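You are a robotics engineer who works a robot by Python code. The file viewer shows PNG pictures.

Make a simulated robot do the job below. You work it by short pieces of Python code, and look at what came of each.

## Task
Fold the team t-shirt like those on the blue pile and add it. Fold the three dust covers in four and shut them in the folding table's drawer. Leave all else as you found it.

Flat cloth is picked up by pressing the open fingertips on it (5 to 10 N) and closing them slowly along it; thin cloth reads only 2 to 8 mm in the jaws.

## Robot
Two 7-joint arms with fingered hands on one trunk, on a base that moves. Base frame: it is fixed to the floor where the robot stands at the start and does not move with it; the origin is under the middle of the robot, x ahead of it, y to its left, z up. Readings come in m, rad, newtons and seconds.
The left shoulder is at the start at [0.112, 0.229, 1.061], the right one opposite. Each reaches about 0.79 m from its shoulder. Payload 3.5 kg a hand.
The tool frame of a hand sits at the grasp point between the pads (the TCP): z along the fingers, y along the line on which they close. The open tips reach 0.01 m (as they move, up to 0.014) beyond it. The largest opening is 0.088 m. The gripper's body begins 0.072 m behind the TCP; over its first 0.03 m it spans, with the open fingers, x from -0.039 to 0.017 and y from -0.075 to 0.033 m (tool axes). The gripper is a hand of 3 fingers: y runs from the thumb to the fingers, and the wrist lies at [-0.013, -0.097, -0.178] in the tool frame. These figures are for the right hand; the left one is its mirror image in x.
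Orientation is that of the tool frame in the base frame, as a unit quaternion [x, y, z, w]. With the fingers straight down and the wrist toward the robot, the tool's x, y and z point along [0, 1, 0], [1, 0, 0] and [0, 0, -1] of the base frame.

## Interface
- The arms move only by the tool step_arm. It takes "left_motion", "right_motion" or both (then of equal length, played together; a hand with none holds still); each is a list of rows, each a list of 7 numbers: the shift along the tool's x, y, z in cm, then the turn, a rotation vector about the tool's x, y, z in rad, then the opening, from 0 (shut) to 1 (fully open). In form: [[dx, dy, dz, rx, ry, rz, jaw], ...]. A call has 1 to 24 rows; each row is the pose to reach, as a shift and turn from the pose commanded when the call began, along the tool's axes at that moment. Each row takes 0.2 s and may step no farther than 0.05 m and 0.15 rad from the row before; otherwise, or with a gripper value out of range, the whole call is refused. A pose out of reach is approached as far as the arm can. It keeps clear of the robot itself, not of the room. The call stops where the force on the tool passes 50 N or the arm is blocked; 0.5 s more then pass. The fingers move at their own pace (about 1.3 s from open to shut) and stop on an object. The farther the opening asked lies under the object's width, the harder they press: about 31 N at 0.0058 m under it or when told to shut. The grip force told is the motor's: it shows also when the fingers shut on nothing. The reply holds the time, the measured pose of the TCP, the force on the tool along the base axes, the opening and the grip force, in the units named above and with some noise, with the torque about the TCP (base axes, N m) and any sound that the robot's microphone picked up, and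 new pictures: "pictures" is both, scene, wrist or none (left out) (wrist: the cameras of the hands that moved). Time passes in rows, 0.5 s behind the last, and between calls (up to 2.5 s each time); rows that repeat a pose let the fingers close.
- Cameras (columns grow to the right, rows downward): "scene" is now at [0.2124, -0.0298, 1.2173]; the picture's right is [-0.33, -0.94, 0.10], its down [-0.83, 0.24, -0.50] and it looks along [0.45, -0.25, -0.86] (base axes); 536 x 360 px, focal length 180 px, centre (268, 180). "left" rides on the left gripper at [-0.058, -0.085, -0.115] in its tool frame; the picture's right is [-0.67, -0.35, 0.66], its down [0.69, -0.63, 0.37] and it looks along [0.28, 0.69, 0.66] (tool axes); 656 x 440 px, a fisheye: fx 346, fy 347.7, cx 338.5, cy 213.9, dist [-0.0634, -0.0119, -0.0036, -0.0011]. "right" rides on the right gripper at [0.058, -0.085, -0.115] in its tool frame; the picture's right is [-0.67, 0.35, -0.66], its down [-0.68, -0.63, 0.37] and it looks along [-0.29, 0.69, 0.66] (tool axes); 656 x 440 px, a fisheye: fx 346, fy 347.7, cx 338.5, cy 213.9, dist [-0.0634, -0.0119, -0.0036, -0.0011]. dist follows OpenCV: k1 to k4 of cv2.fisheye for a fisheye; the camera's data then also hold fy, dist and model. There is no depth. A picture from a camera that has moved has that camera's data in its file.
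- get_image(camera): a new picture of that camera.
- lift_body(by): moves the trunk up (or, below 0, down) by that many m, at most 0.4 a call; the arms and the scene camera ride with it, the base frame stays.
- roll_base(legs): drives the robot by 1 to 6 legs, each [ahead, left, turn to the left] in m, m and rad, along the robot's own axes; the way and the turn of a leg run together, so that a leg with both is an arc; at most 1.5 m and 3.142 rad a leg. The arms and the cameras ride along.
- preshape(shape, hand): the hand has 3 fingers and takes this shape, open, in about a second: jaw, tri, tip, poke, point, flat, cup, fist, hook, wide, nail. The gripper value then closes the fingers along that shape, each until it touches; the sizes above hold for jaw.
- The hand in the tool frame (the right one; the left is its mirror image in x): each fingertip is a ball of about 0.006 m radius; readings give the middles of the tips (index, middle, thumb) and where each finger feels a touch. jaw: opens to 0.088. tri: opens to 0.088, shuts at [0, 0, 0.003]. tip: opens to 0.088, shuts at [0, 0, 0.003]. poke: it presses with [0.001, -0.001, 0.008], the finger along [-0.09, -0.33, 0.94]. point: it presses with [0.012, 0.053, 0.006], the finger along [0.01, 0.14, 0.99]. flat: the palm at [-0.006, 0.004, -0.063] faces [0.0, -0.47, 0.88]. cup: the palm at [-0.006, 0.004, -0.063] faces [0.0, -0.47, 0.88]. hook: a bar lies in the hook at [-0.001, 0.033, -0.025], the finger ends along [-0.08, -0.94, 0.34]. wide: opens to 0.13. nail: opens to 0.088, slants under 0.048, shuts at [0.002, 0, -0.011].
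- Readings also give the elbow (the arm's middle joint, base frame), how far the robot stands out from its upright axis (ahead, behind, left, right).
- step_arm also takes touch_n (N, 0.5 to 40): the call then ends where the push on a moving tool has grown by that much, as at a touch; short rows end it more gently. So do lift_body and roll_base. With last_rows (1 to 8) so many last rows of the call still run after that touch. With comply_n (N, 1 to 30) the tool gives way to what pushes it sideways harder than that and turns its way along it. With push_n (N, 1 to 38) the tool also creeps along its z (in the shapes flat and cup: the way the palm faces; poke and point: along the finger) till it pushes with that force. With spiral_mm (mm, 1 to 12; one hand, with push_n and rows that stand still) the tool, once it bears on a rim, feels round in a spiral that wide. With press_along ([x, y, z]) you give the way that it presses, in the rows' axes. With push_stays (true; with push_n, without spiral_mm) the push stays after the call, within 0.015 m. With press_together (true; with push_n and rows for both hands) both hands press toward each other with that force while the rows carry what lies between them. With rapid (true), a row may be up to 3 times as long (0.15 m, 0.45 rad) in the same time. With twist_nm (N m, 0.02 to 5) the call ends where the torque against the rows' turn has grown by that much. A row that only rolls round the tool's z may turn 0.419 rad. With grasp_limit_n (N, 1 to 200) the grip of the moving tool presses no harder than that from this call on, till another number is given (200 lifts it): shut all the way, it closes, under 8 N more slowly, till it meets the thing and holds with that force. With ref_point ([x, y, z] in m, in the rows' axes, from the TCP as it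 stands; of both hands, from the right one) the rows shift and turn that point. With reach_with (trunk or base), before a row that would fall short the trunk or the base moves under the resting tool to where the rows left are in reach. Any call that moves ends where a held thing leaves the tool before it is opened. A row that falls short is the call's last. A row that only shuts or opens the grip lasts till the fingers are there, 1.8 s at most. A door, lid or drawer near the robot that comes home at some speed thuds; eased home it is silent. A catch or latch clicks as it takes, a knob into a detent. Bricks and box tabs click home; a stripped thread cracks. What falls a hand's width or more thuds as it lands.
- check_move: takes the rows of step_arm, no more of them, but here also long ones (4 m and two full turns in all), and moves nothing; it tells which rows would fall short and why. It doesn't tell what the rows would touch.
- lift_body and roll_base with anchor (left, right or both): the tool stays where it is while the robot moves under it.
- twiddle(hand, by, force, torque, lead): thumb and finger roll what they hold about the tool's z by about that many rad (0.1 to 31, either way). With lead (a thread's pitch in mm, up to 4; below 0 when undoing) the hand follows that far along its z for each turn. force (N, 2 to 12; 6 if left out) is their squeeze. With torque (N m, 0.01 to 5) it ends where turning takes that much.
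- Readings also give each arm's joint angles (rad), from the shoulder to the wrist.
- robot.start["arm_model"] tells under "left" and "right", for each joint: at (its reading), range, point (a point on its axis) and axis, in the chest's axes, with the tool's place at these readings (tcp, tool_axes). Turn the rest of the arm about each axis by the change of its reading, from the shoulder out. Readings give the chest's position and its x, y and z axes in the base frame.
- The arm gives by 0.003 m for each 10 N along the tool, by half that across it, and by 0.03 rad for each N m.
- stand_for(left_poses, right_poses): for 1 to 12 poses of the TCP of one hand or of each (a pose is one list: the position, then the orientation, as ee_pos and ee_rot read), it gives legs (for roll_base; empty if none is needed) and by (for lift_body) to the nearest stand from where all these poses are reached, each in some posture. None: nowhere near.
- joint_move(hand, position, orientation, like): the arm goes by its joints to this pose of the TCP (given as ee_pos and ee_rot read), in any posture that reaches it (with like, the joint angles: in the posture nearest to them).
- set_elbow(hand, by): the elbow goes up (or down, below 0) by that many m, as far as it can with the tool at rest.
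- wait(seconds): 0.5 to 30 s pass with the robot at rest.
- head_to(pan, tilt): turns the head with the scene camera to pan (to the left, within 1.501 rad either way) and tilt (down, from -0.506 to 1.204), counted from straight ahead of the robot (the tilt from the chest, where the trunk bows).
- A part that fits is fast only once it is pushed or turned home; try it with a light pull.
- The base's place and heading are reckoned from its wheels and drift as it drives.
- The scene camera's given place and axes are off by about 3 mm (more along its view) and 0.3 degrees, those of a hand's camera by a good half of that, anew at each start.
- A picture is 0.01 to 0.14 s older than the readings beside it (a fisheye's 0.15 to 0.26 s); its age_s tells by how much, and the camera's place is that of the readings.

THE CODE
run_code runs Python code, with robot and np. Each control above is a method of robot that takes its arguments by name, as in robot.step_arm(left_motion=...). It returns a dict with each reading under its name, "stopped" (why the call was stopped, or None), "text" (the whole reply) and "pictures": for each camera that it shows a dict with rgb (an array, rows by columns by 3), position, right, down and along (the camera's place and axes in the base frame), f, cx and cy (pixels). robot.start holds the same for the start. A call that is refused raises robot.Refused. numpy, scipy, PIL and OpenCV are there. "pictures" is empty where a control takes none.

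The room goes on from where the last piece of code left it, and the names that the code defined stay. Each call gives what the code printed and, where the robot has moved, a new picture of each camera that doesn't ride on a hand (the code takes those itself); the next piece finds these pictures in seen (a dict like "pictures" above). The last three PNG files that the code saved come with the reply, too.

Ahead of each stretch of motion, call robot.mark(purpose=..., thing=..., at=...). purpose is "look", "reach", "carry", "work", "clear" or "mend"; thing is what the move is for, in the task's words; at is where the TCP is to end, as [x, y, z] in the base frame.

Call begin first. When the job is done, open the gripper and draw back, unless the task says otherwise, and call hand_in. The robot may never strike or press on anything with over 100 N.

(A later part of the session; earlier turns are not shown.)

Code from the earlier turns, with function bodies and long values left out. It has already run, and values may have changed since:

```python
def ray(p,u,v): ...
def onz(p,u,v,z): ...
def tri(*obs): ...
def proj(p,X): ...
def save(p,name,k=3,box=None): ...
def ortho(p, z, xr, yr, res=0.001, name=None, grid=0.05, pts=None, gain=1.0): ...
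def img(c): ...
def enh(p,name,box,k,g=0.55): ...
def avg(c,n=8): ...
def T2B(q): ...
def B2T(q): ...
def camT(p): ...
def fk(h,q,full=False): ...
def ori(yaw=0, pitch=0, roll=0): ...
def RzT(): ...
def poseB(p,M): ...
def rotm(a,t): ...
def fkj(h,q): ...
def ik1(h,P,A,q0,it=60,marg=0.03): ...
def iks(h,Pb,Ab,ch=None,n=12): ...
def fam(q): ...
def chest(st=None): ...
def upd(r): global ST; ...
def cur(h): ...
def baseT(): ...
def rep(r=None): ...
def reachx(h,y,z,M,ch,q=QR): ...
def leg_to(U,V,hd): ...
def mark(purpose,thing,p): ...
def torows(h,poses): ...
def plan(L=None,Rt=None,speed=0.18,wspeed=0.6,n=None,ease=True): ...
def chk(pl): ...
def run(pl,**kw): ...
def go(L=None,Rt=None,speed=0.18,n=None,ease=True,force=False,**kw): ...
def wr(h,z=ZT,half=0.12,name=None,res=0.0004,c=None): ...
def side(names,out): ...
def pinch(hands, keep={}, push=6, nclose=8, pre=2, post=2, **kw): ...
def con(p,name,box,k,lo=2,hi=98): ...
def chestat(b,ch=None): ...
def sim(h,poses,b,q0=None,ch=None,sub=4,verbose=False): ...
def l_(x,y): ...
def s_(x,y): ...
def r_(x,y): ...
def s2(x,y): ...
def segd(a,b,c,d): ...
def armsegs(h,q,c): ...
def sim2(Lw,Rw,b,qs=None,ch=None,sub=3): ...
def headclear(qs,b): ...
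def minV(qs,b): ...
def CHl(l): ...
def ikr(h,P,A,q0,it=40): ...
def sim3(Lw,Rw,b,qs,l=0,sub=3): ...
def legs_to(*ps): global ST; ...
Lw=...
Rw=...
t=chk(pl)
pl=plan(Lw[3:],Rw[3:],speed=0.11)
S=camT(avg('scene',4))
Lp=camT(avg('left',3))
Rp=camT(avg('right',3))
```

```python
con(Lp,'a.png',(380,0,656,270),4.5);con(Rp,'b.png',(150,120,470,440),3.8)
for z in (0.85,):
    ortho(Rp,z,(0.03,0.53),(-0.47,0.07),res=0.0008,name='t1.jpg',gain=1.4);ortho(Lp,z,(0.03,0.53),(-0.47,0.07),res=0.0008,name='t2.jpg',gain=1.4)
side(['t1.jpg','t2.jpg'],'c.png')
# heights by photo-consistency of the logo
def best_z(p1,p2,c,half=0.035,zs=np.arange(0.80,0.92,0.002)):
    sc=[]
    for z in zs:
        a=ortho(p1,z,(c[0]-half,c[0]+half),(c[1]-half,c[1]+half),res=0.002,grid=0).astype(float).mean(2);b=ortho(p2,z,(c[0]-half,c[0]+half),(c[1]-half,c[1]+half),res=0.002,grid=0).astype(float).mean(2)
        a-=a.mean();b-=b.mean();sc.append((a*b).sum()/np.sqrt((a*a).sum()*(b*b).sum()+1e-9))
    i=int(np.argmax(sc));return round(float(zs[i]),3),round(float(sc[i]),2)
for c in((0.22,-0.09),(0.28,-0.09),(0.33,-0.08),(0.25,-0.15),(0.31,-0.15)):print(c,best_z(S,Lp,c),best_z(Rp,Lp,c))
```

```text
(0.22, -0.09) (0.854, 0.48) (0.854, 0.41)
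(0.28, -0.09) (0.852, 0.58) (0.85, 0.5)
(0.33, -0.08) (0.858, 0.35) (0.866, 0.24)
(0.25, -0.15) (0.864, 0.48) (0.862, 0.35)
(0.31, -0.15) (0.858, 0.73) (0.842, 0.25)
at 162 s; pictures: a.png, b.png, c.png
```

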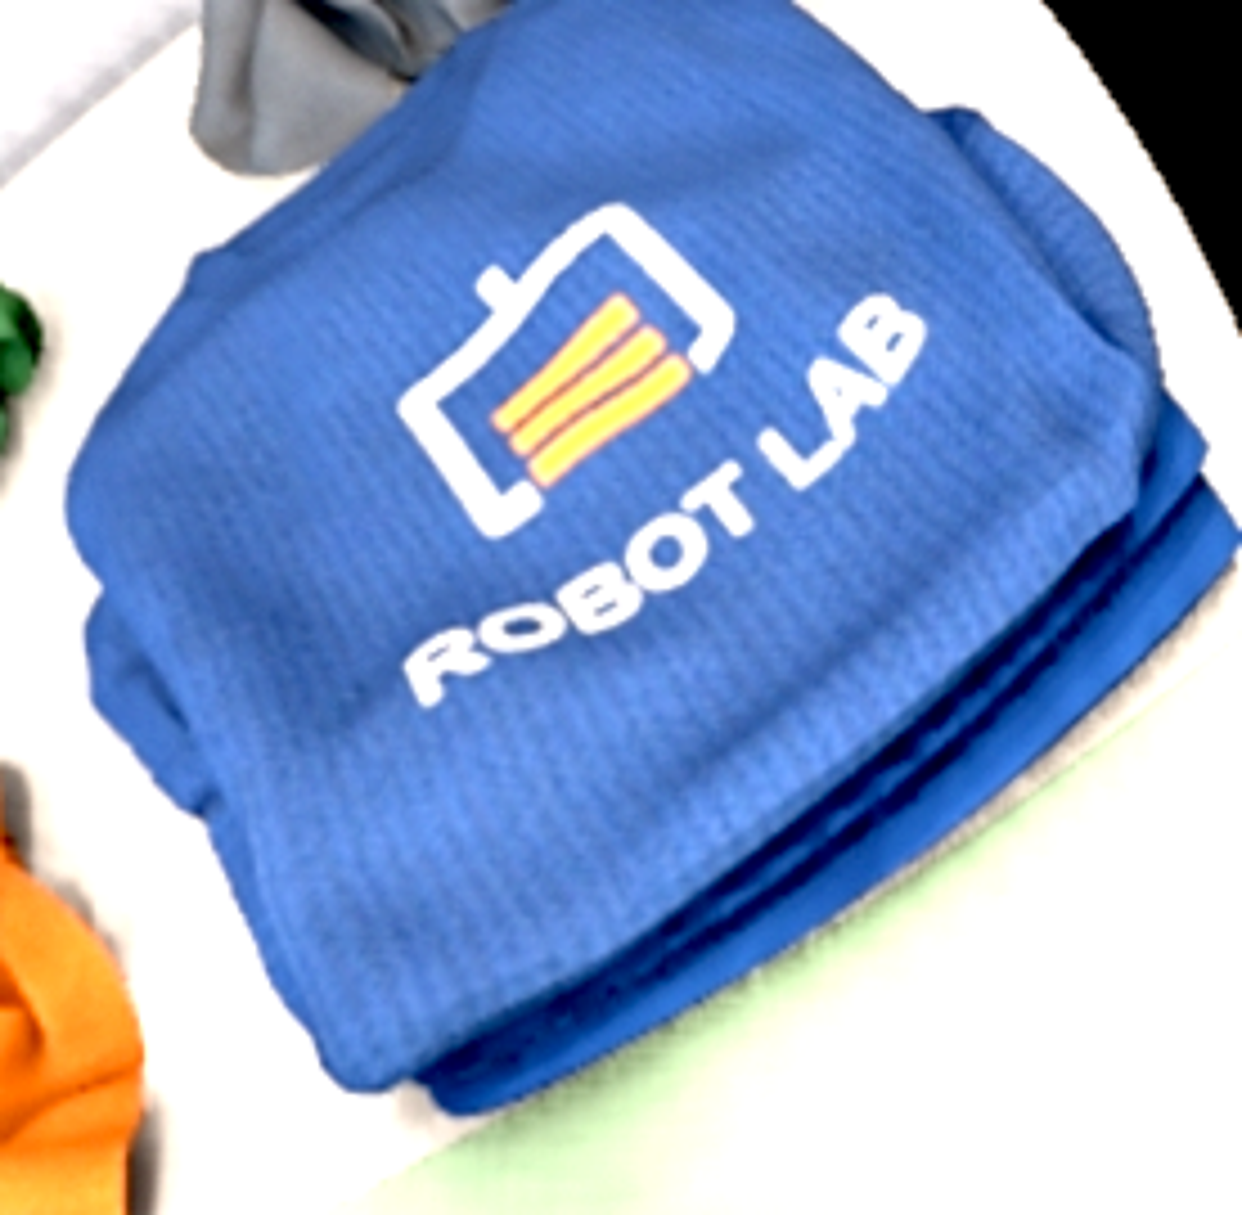

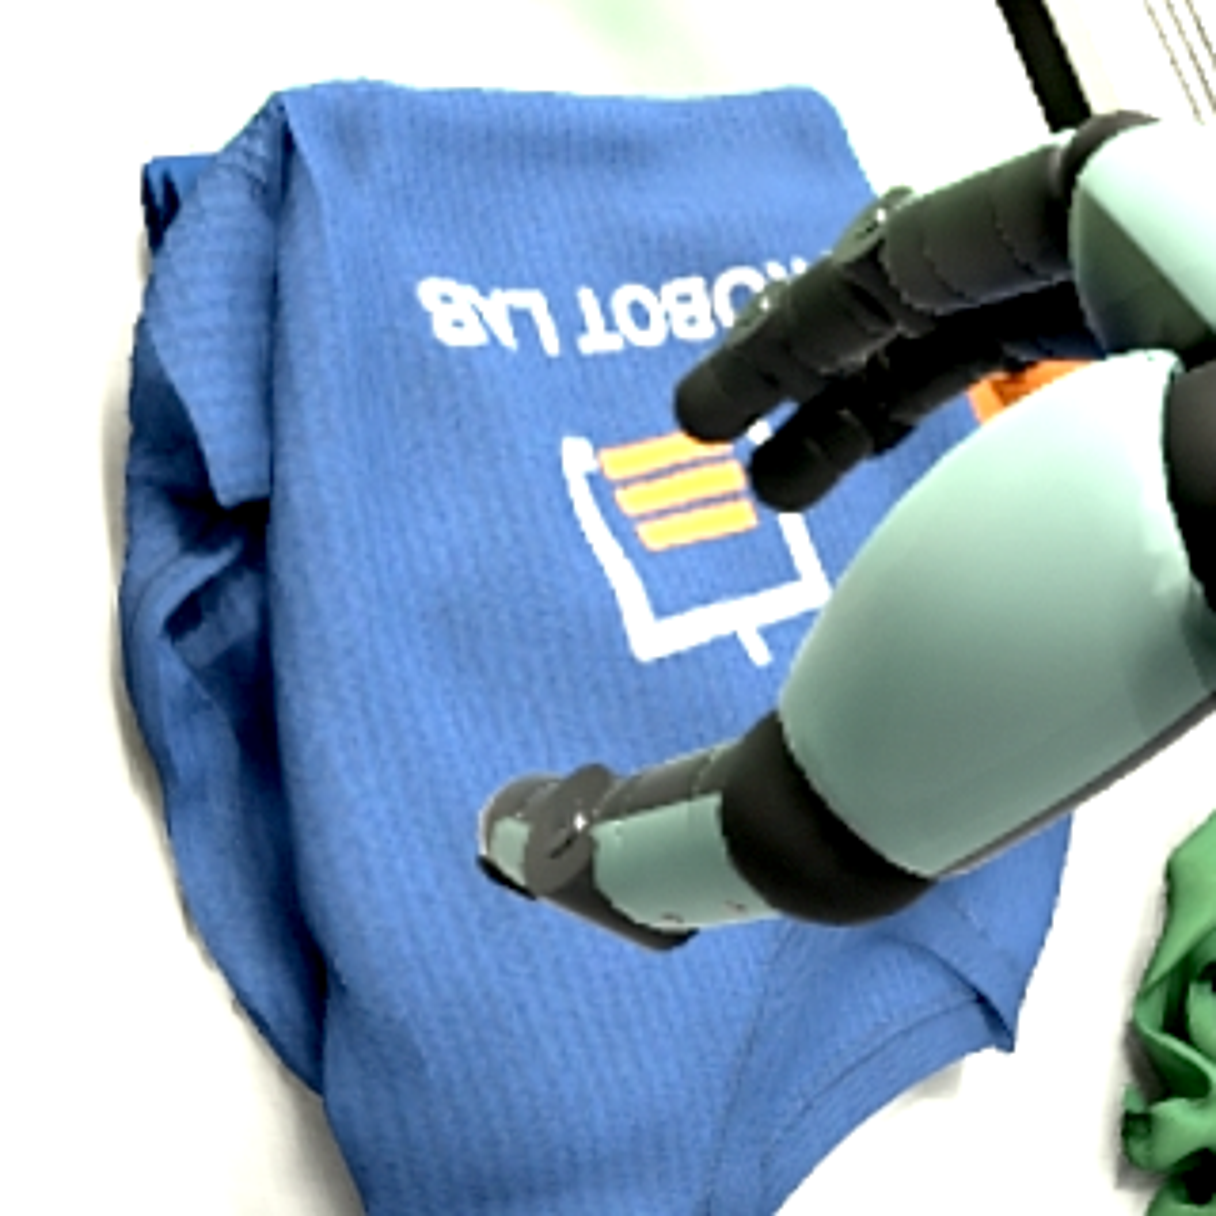

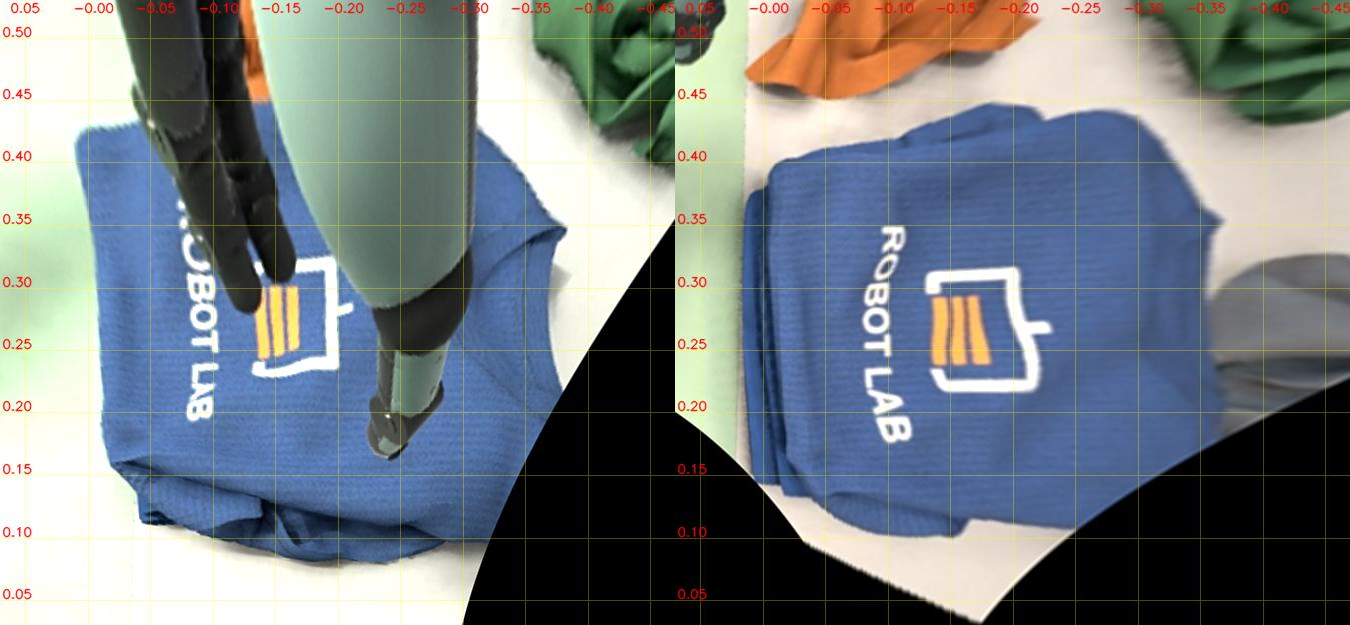

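```python
mark('work','team t-shirt',[0.15,-0.13,0.845])
ML=ori(-86,0,22);MR=ori(94,0,-22)
def tuck(V,dU,M):
    return [([0.055+dU,V,0.90],M,1.0),([0.068+dU,V,0.816],M,1.0)],[([0.108+dU,V,0.817],),([0.118+dU,V,0.838],),([0.146+dU,V,0.847],)],[([0.115+dU,V,0.852],),([0.07+dU,V,0.93],)]
l=tuck(-0.115,0.0,ML);rr=tuck(-0.275,0.008,MR)
L0_=[([0.2,0.0,0.97],ori(-80,5,12),0.8)];R0_=[([0.07,-0.25,0.96],ori(70,0,-10),0.8)]
t=chk(plan(L0_+l[0]+l[1]+l[2],R0_+rr[0]+rr[1]+rr[2]));print(t)
if 'short' not in t:
    r=go(L0_+l[0],R0_+rr[0],speed=0.17);rep()
    S=camT(img('scene'));con(S,'a.png',(150,100,400,290),5)
    con(img('left'),'t3.jpg',(0,0,656,440),1.1);con(img('right'),'t4.jpg',(0,0,656,440),1.1);side(['t3.jpg','t4.jpg'],'c.png')
```

```text
left hand would fall short: row 7, 8, 9, 10, 11, 12, 13, 14, 15, 16, 17, 18, 19, 20, 21 (row 7: joint 4 at its end (1 is at the shoulder); short by 0.004 m and 0.0 rad; the last pose is in reach with the trunk moved by 0.1 m; with reach_with the robot looks for a place from which the rows are in reach)
at 162 s; pictures: scene
```

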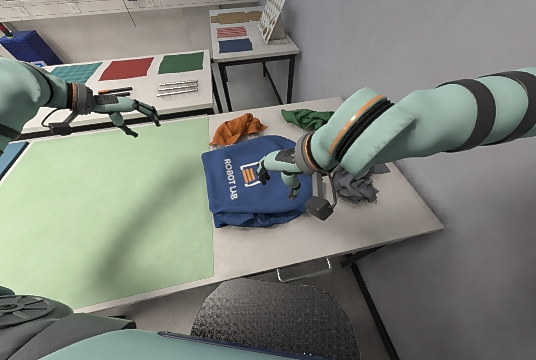

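```python
for yaw,roll in((-90,10),(-95,12),(-100,12),(-95,5),(-105,15)):
    ML=ori(yaw,0,roll);l=tuck(-0.125,0.0,ML);rr=tuck(-0.28,0.008,MR)
    L0_=[([0.2,0.0,0.97],ori(-85,5,8),0.8)]
    print(yaw,roll,chk(plan(L0_+l[0]+l[1]+l[2],R0_+rr[0]+rr[1]+rr[2]))[:200])
```

```text
-90 10 left hand would fall short: row 8, 9, 10, 11, 12, 13, 14, 15, 20, 21 (row 8: joint 4 at its end (1 is at the shoulder); short by 0.019 m and 0.017 rad; the last pose is in reach with the trunk moved b
-95 12 left hand would fall short: row 8, 9, 10, 11, 12, 13, 14, 15, 20, 21 (row 8: joint 4 at its end (1 is at the shoulder); short by 0.018 m and 0.017 rad; the last pose is in reach with the trunk moved b
-100 12 left hand would fall short: row 8, 9, 10, 11, 12, 13, 14, 20, 21 (row 8: joint 4 at its end (1 is at the shoulder); short by 0.012 m and 0.017 rad; the last pose is in reach with the trunk moved by 0.
-95 5 left hand would fall short: row 8, 9, 10, 11, 12, 13, 14, 20, 21 (row 8: joint 4 at its end (1 is at the shoulder); short by 0.01 m and 0.0 rad; the last pose is in reach with the trunk moved by 0.05 
-105 15 left hand would fall short: row 8, 9, 10, 11, 12, 13, 14, 20, 21 (row 8: joint 4 at its end (1 is at the shoulder); short by 0.012 m and 0.017 rad; the last pose is in reach with the trunk moved by 0.
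at 162 s; pictures: scene
```

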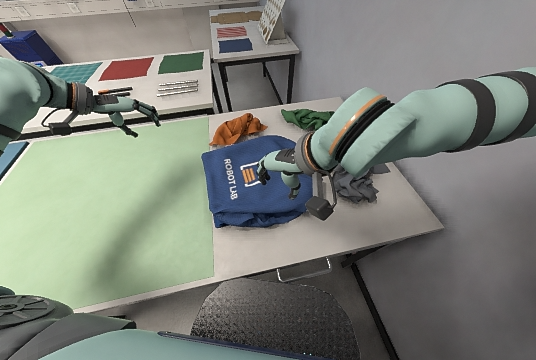

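```python
mark('work','team t-shirt',[0.152,-0.2,0.847])
ML=ori(-86,0,0);MR=ori(94,0,-22)
la=[([0.44,-0.12,0.96],ori(-82,3,3),0.9),([0.468,-0.222,0.90],ML,1.0),([0.467,-0.225,0.822],)]
lb=[([0.452,-0.225,0.824],),([0.443,-0.225,0.838],),([0.422,-0.225,0.846],)];lc=[([0.45,-0.225,0.853],),([0.45,-0.16,0.96],)]
rr=tuck(-0.195,0.006,MR);ra=[([0.07,-0.2,0.96],ori(70,0,-10),0.8)]+rr[0]
t=chk(plan(la+lb+lc,ra+rr[1]+rr[2]));print(t)
if 'short' not in t:
    r=go(la,ra,speed=0.17)
    r=go(lb,rr[1],speed=0.05,ease=False);rep()
    con(img('left'),'t3.jpg',(0,0,656,440),1.1);con(img('right'),'t4.jpg',(0,0,656,440),1.1);side(['t3.jpg','t4.jpg'],'c.png')
    r=go(lc,[rr[2][0],([0.07,-0.29,0.93],)],speed=0.15)
    S=camT(avg('scene',3));con(S,'a.png',(170,90,420,260),5)
    Lp=camT(avg('left',3));Rp=camT(avg('right',3))
    con(Lp,'t3.jpg',(0,0,656,440),1.1);con(Rp,'t4.jpg',(0,0,656,440),1.1);side(['t3.jpg','t4.jpg'],'b.png')
```

```text
left hand would fall short: row 11, 12, 13, 14, 15, 17 (row 11: the arm is stretched; short by 0.02 m and 0.017 rad; another posture of the arm reaches the last pose; with reach_with the robot looks for a place from which the rows are in reach)
at 162 s; pictures: scene
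```

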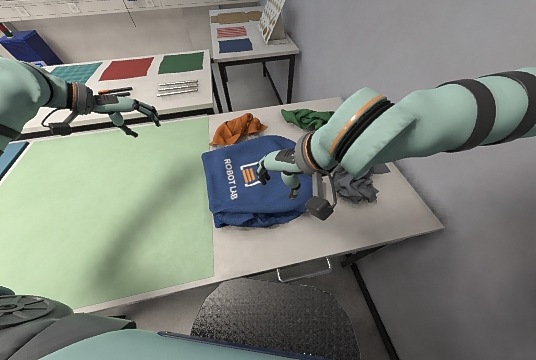

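```python
for yaw,roll in((-84,10),(-82,14),(-80,18)):
    ML=ori(yaw,0,roll)
    la=[([0.44,-0.12,0.96],ori(-80,3,8),0.9),([0.468,-0.222,0.90],ML,1.0),([0.467,-0.225,0.822],)]
    t=chk(plan(la+lb+lc,ra+rr[1]+rr[2]));print(yaw,roll,t[:150])
    if 'short' not in t: break
if 'short' not in t:
    r=go(la,ra,speed=0.17)
    r=go(lb,rr[1],speed=0.05,ease=False);rep()
    con(img('left'),'t3.jpg',(0,0,656,440),1.1);con(img('right'),'t4.jpg',(0,0,656,440),1.1);side(['t3.jpg','t4.jpg'],'c.png')
    r=go(lc,[rr[2][0],([0.07,-0.29,0.93],)],speed=0.15)
    S=camT(avg('scene',3));con(S,'a.png',(170,90,420,260),5)
    Lp=camT(avg('left',3));Rp=camT(avg('right',3))
    con(Lp,'t3.jpg',(0,0,656,440),1.1);con(Rp,'t4.jpg',(0,0,656,440),1.1);side(['t3.jpg','t4.jpg'],'b.png')
```

```text
-84 10 every row is in reach
t 169.6 stopped: None | base [ -0.239  -0.097 -20.497]
  left [ 0.4218 -0.2218  0.8488] yaw -84 z [ 0.18  0.02 -0.98] F [3.3, -1.1, 4.3] open 0.0868 grip 0.1 q [ 1.15  0.53 -0.72  1.02  1.55 -1.18 -0.38] el [0.19 0.08 1.02]
  right [ 0.1524 -0.1937  0.8487] yaw 94 z [ 0.37  0.03 -0.93] F [-1.6, 0.6, 2.1] open 0.082 grip 0.1 q [ 1.43  0.72 -1.53  1.94  1.46 -0.64 -0.4 ] el [-0.02 -0.54  1.1 ]
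  >> left_touch: [[-0.0048, 0.0471, 0.0083], -, -]
  >> left joints allow a turn about the tool's z of: [0.524, -2.443]
  >> right joints allow a turn about the tool's z of: [2.269, -4.538]
at 175 s; pictures: scene, c.png, a.png, b.png
```

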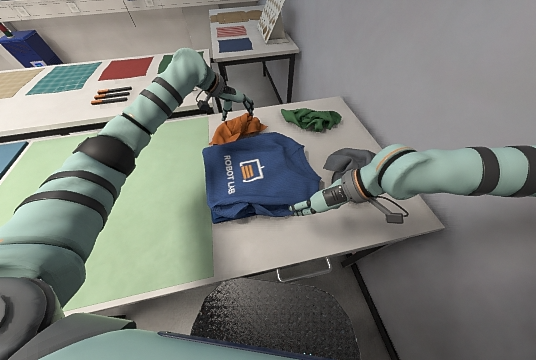

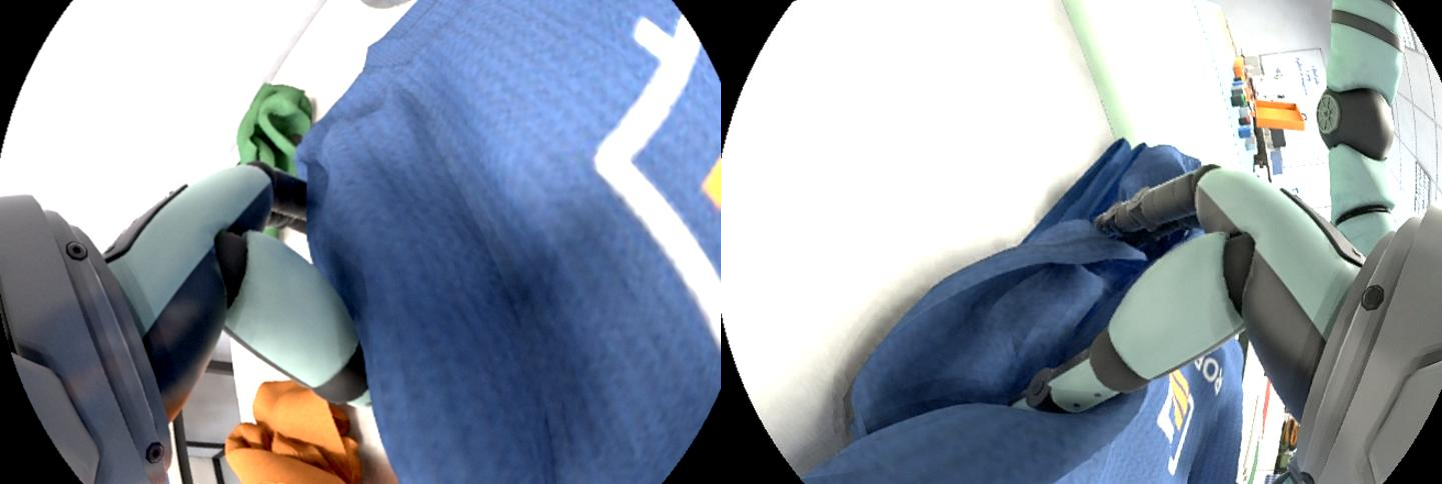

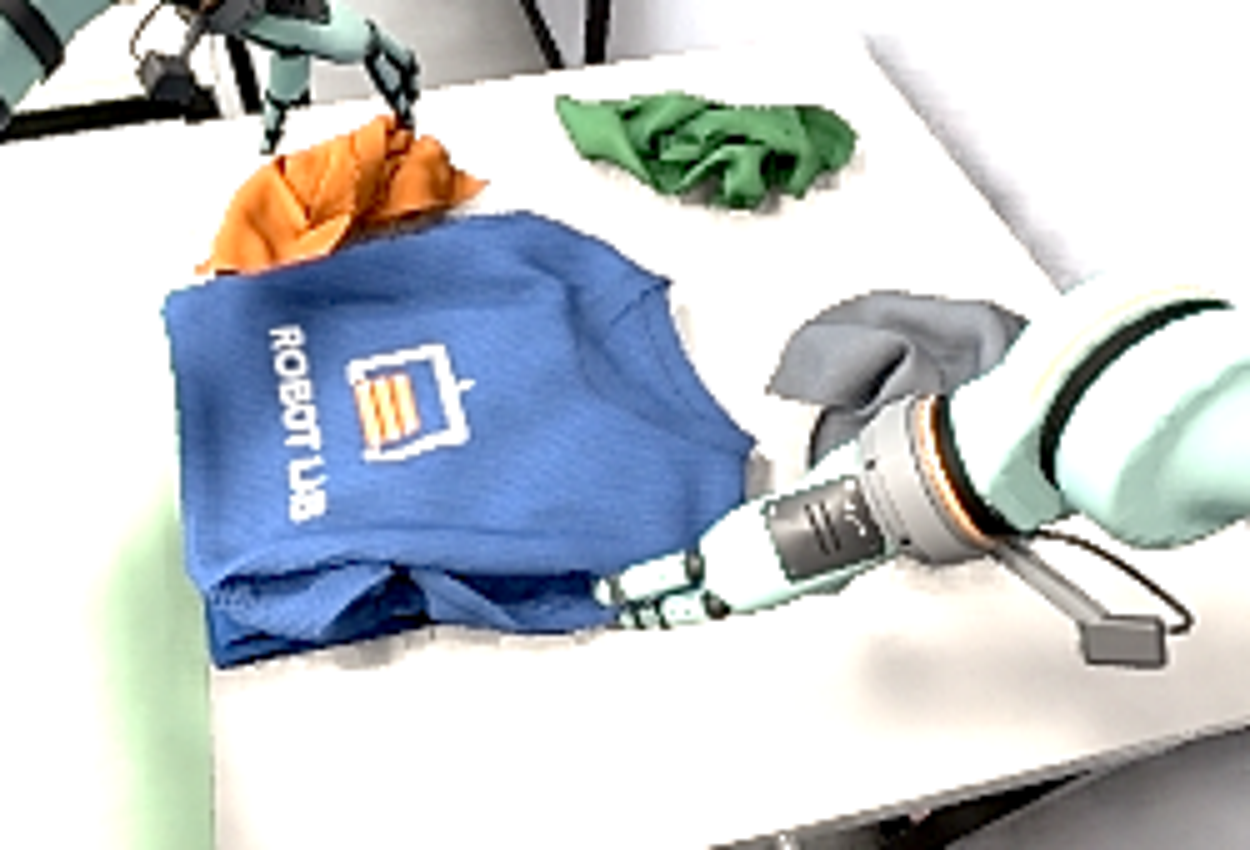

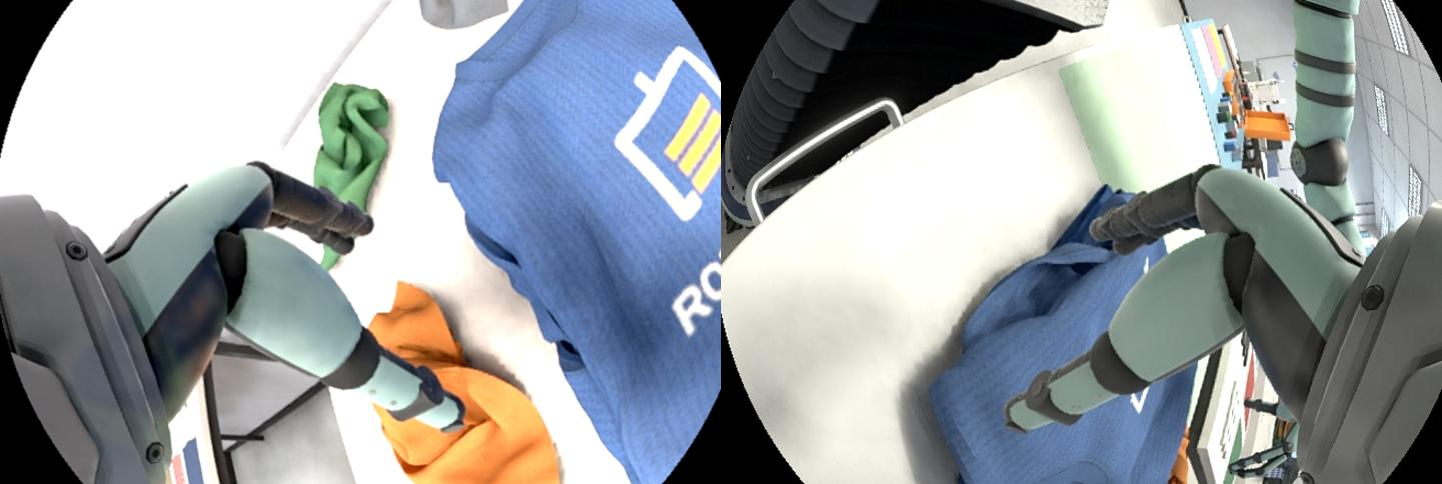

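```python
ortho(S,0.845,(0.03,0.53),(-0.47,0.07),res=0.0006,name='a.png',gain=1.4,grid=0.025)
ortho(Rp,0.825,(0.03,0.33),(-0.47,0.07),res=0.0006,name='b.png',gain=1.4,grid=0.025)
ortho(Lp,0.845,(0.23,0.53),(-0.47,0.07),res=0.0006,name='c.png',gain=1.4,grid=0.025)
for c in((0.23,-0.09),(0.29,-0.09),(0.34,-0.08),(0.26,-0.15),(0.32,-0.15),(0.33,-0.19),(0.26,-0.2)):print(c,best_z(S,Lp,c,half=0.025))
```

```text
(0.23, -0.09) (0.8, 0.0)
(0.29, -0.09) (0.896, -0.04)
(0.34, -0.08) (0.866, 0.46)
(0.26, -0.15) (0.806, 0.25)
(0.32, -0.15) (0.856, 0.92)
(0.33, -0.19) (0.856, 0.9)
(0.26, -0.2) (0.864, 0.91)
at 175 s; pictures: a.png, b.png, c.png
```

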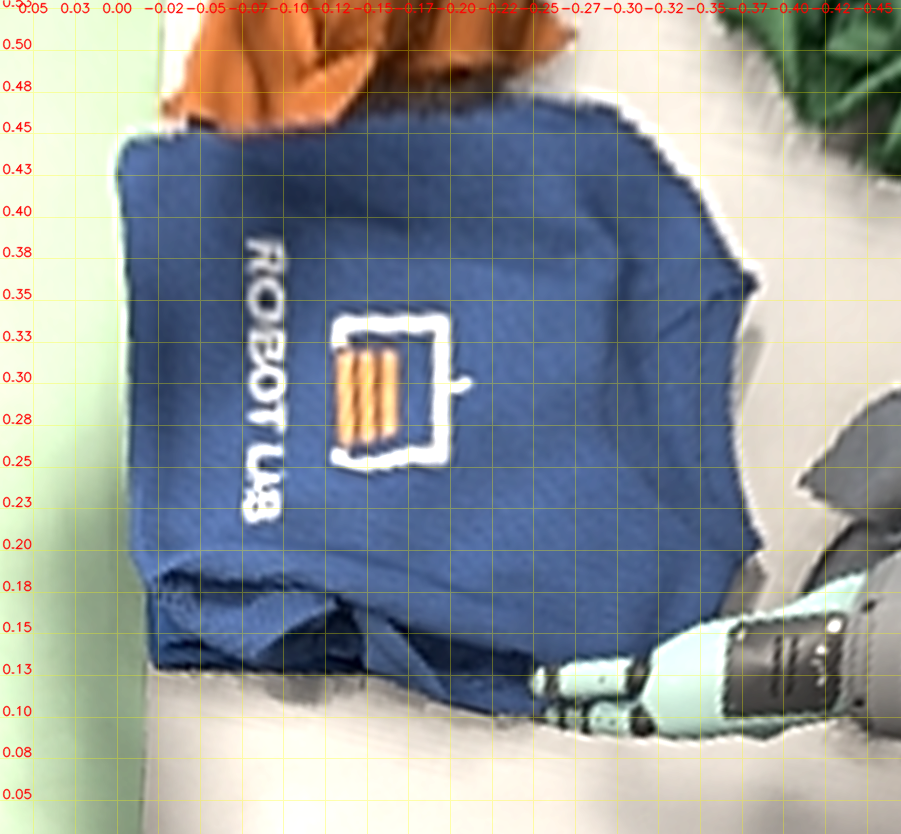

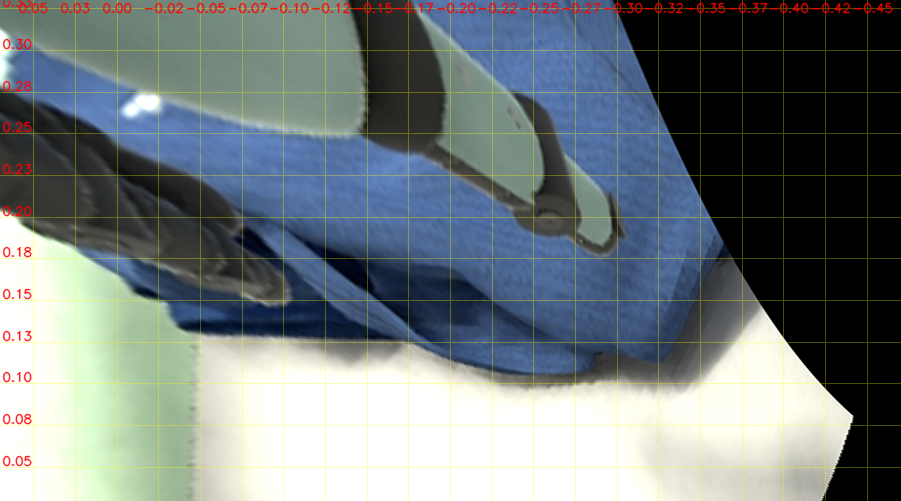

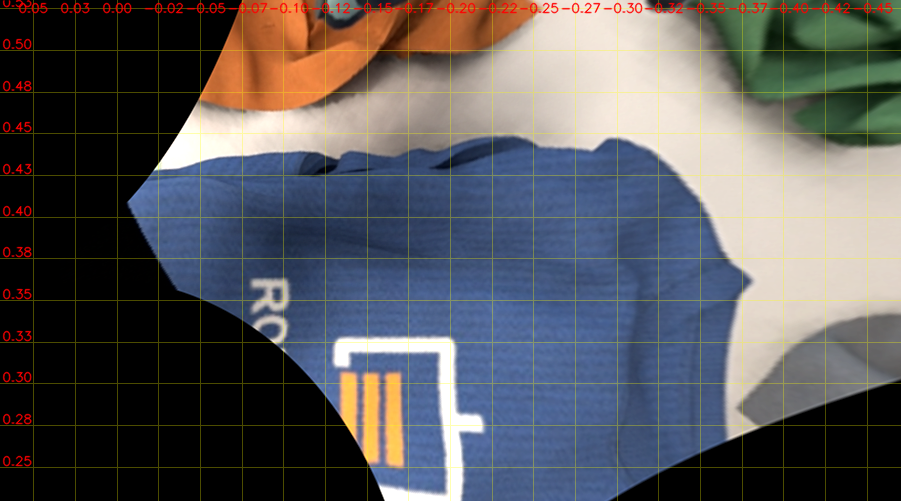

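```python
mark('mend','team t-shirt',[0.40,-0.335,0.90])
la=[([0.42,-0.27,0.95],ori(-78,0,16),0.6),([0.40,-0.335,0.90],ori(-78,0,18),0.45)]
ra=[([0.11,-0.33,0.94],ori(88,0,-8),0.6),([0.165,-0.345,0.90],ori(88),0.45)]
t=chk(plan(la+[([0.40,-0.335,0.83],)],ra+[([0.165,-0.345,0.83],)]));print(t)
if 'short' not in t:
    r=go(la,ra,speed=0.15);rep()
    S=camT(avg('scene',3));con(S,'a.png',(170,90,420,260),5)
    Lp=camT(avg('left',3));Rp=camT(avg('right',3))
    con(Lp,'b.png',(150,0,656,440),2.2);con(Rp,'c.png',(0,0,506,440),2.2)
```

```text
every row is in reach
t 176.9 stopped: None | base [ -0.239  -0.097 -20.497]
  left [ 0.3993 -0.3328  0.9004] yaw -78 z [ 0.3   0.07 -0.95] F [-0.5, 0.3, -0.9] open 0.0373 grip 0.1 q [ 1.35  0.32 -0.84  0.94  1.25 -1.14 -0.03] el [ 0.18 -0.    1.06]
  right [ 0.162  -0.346   0.8994] yaw 88 z [-0. -0. -1.] F [0.5, 0.3, 0.4] open 0.0365 grip 0.0 q [ 1.52  0.98 -1.49  1.67  2.49 -1.11 -0.87] el [-0.07 -0.59  1.16]
  >> left joints allow a turn about the tool's z of: [0.349, -1.745]
  >> right joints allow a turn about the tool's z of: [0.698, -1.222]
at 177 s; pictures: scene, a.png, b.png, c.png
```

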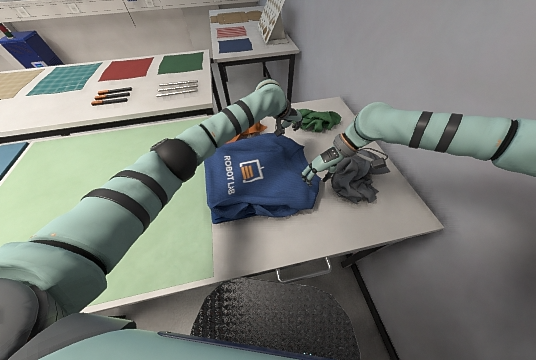

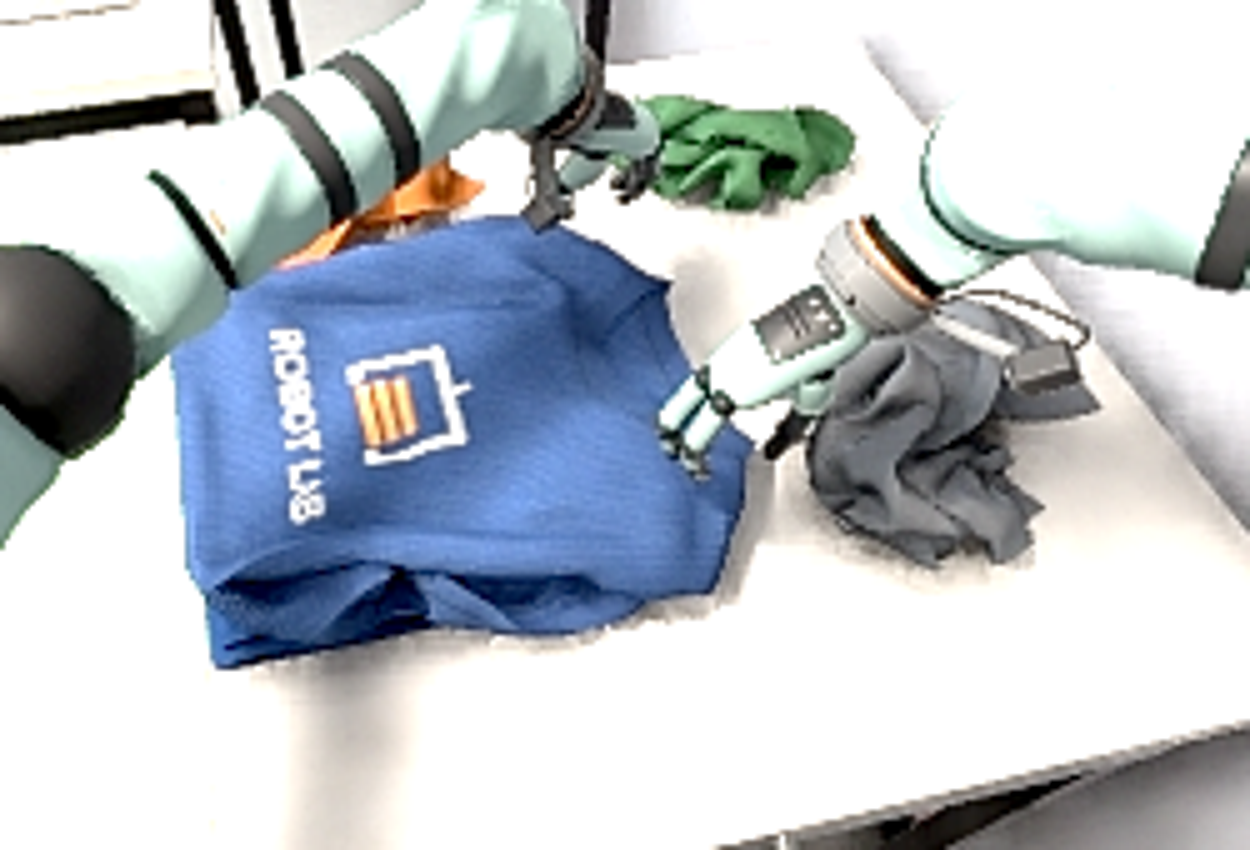

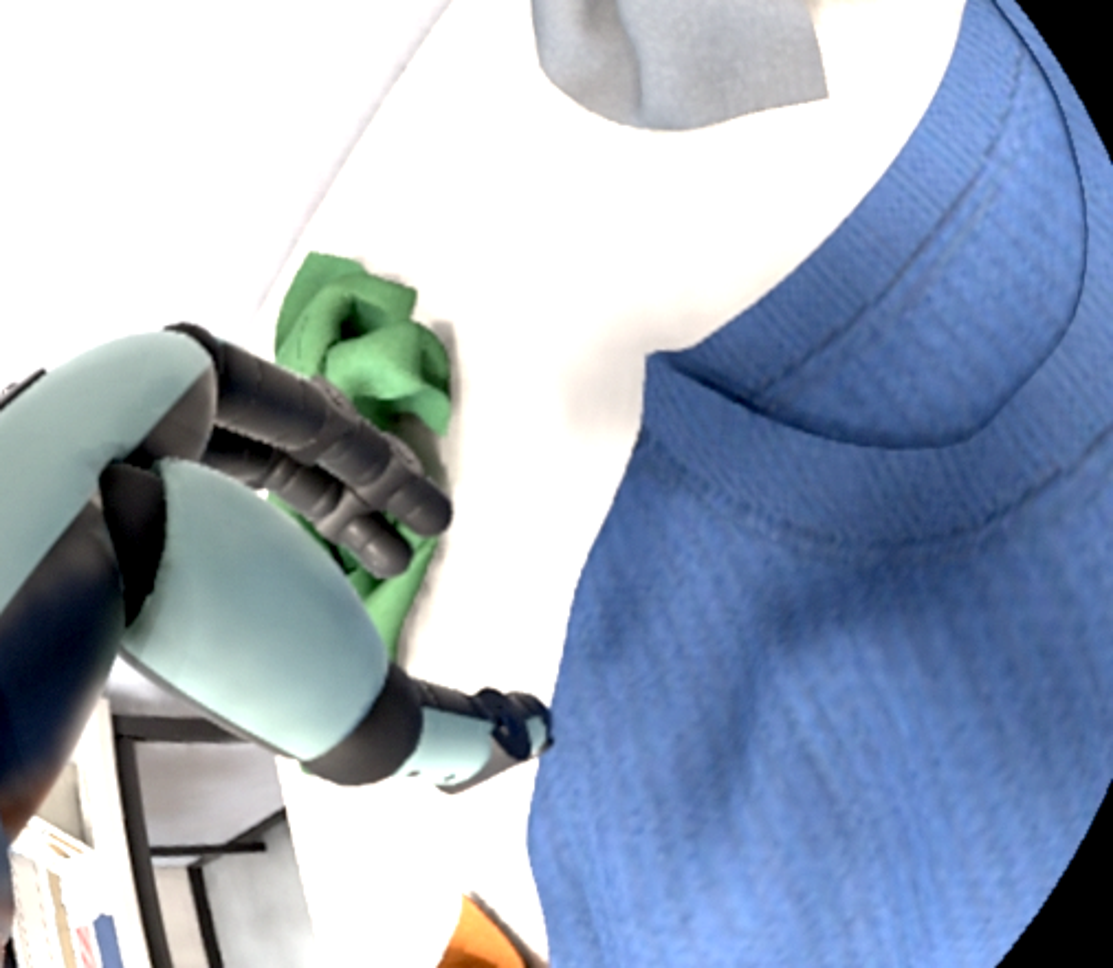

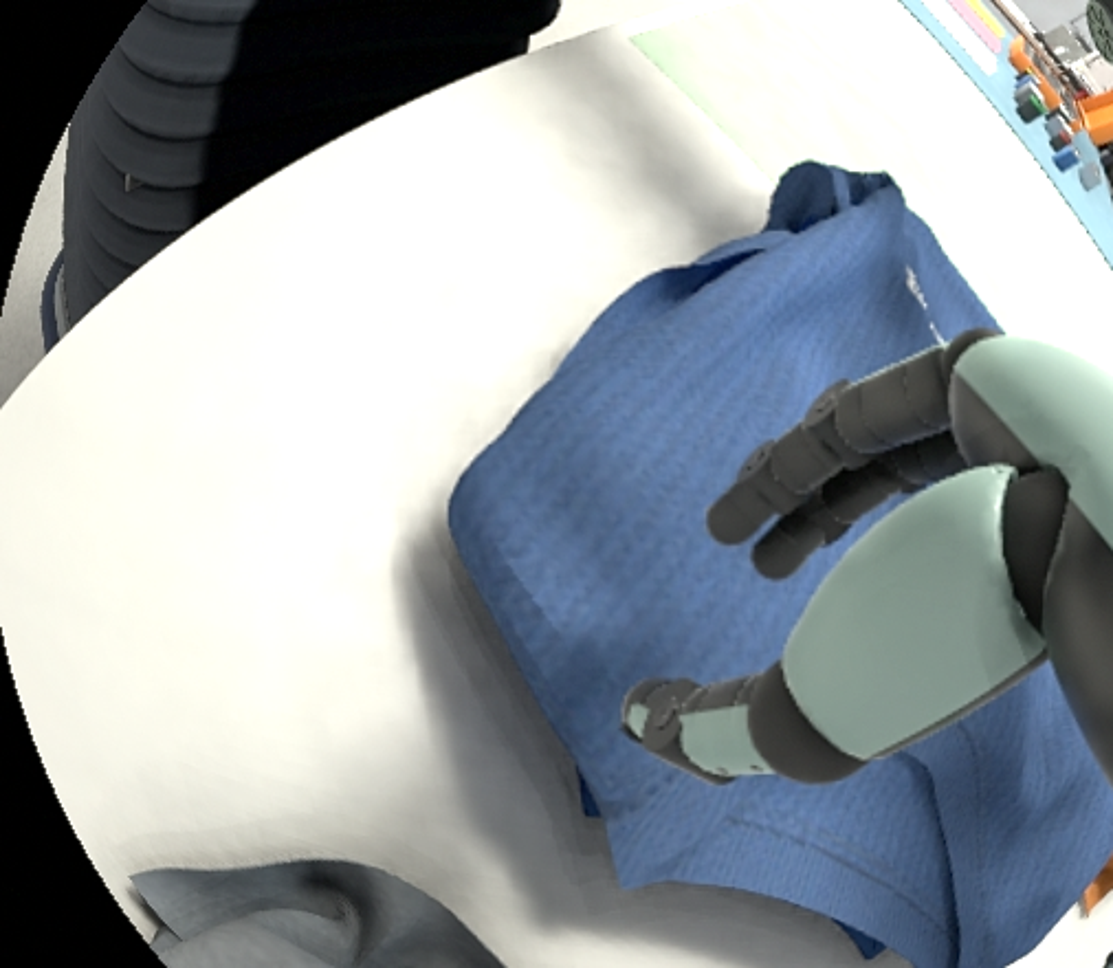

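```python
def s_(x,y):return (S,170+x/5,90+y/5)
def l_(x,y):return (Lp,150+x/2.2,y/2.2)
def r_(x,y):return (Rp,x/2.2,y/2.2)
print('far collar',tri(s_(668,283),l_(646,355)))
print('near collar',tri(s_(753,440),r_(623,889)))
print('near corner',tri(s_(712,592),r_(452,530)))
print('neck bottom',tri(l_(1085,230),r_(925,765)))
print('pile collar near',onz(Rp,585/2.2,817/2.2,0.812),onz(Rp,585/2.2,817/2.2,0.822))
ortho(Rp,0.83,(0.06,0.34),(-0.43,-0.22),res=0.0004,name='t1.jpg',gain=1.4,grid=0.02);ortho(Lp,0.84,(0.24,0.52),(-0.43,-0.22),res=0.0004,name='t2.jpg',gain=1.4,grid=0.02);side(['t2.jpg','t1.jpg'],'a.png')
ortho(S,0.84,(0.06,0.52),(-0.45,-0.15),res=0.0005,name='b.png',gain=1.5,grid=0.02)
```

```text
far collar (array([ 0.3548, -0.3818,  0.849 ]), [0.0008, 0.0008])
near collar (array([ 0.2098, -0.3928,  0.833 ]), [0.0009, 0.0009])
near corner (array([ 0.1174, -0.3285,  0.8165]), [0.0009, 0.0009])
neck bottom (array([ 0.2624, -0.3175,  0.8733]), [0.0073, 0.0073])
pile collar near [ 0.199  -0.3742  0.812 ] [ 0.1942 -0.3769  0.822 ]
at 177 s; pictures: a.png, b.png
```

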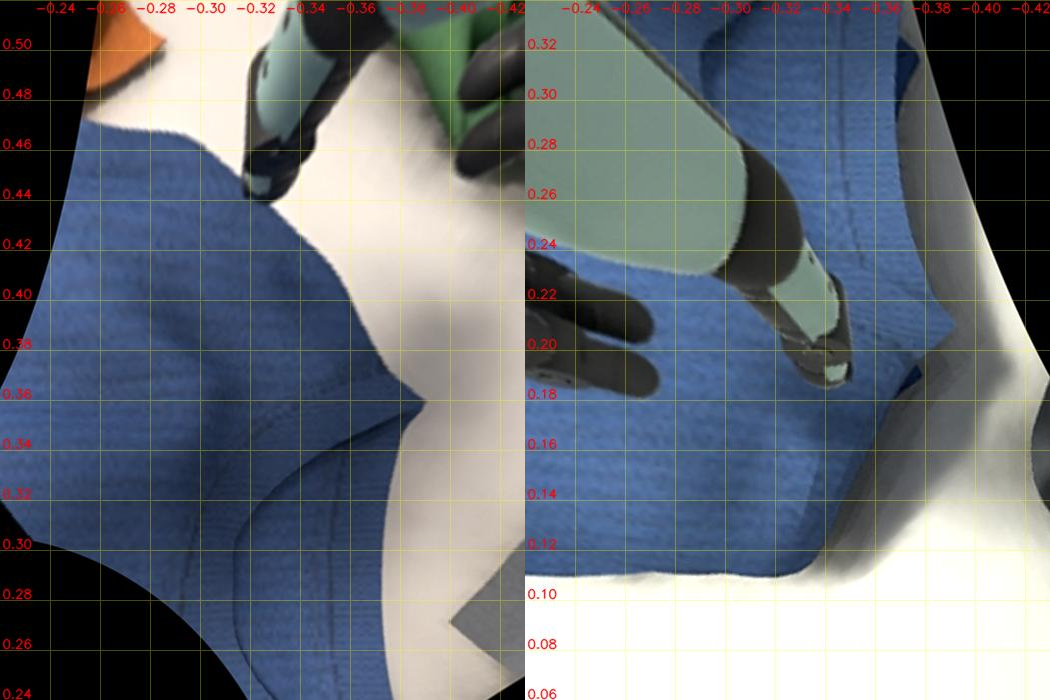

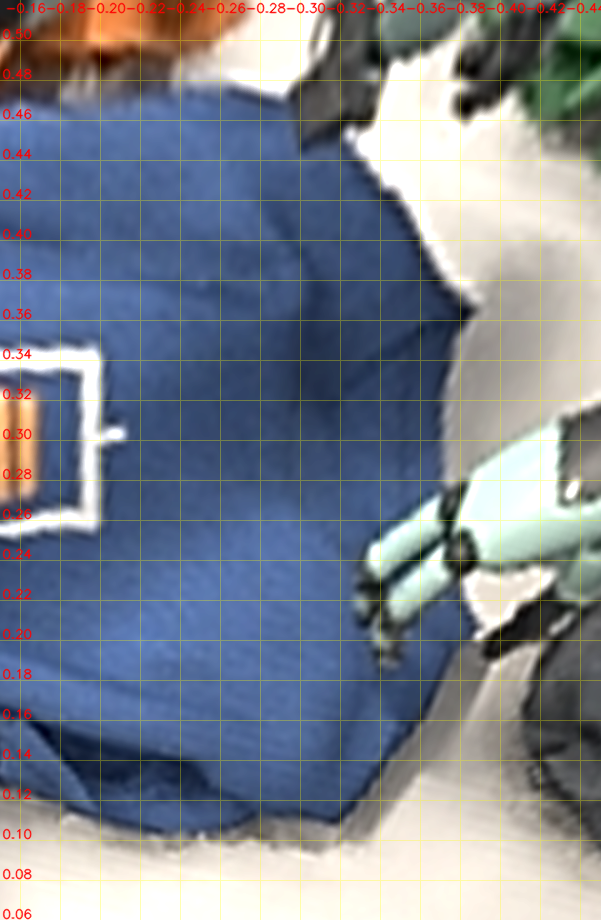

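```python
mark('mend','team t-shirt',[0.403,-0.345,0.841])
r=go([([0.402,-0.345,0.868],ori(-80,0,14),0.37),([0.402,-0.345,0.842],)],[([0.124,-0.328,0.86],ori(88),0.37),([0.123,-0.328,0.816],)],speed=0.08);rep()
con(img('left'),'t1.jpg',(220,100,560,440),2);con(img('right'),'t2.jpg',(96,100,436,440),2);side(['t1.jpg','t2.jpg'],'a.png')
```

```text
t 179.0 stopped: None | base [ -0.24   -0.097 -20.497]
  left [ 0.4005 -0.348   0.8488] yaw -80 z [ 0.24  0.05 -0.97] F [-2.9, 0.9, 17.2] open 0.0337 grip 0.0 q [ 1.38  0.16 -0.79  0.55  1.36 -0.98 -0.37] el [ 0.16 -0.05  1.06]
  right [ 0.119  -0.3304  0.8179] yaw 88 z [ 0.01  0.01 -1.  ] F [-5.3, 0.9, 9.6] open 0.0323 grip 0.1 q [ 1.36  0.95 -1.56  1.75  2.28 -0.89 -0.93] el [-0.08 -0.59  1.12]
  >> left joints allow a turn about the tool's z of: [0.0, -1.396]
  >> right joints allow a turn about the tool's z of: [0.349, -3.665]
at 179 s; pictures: scene, a.png
```

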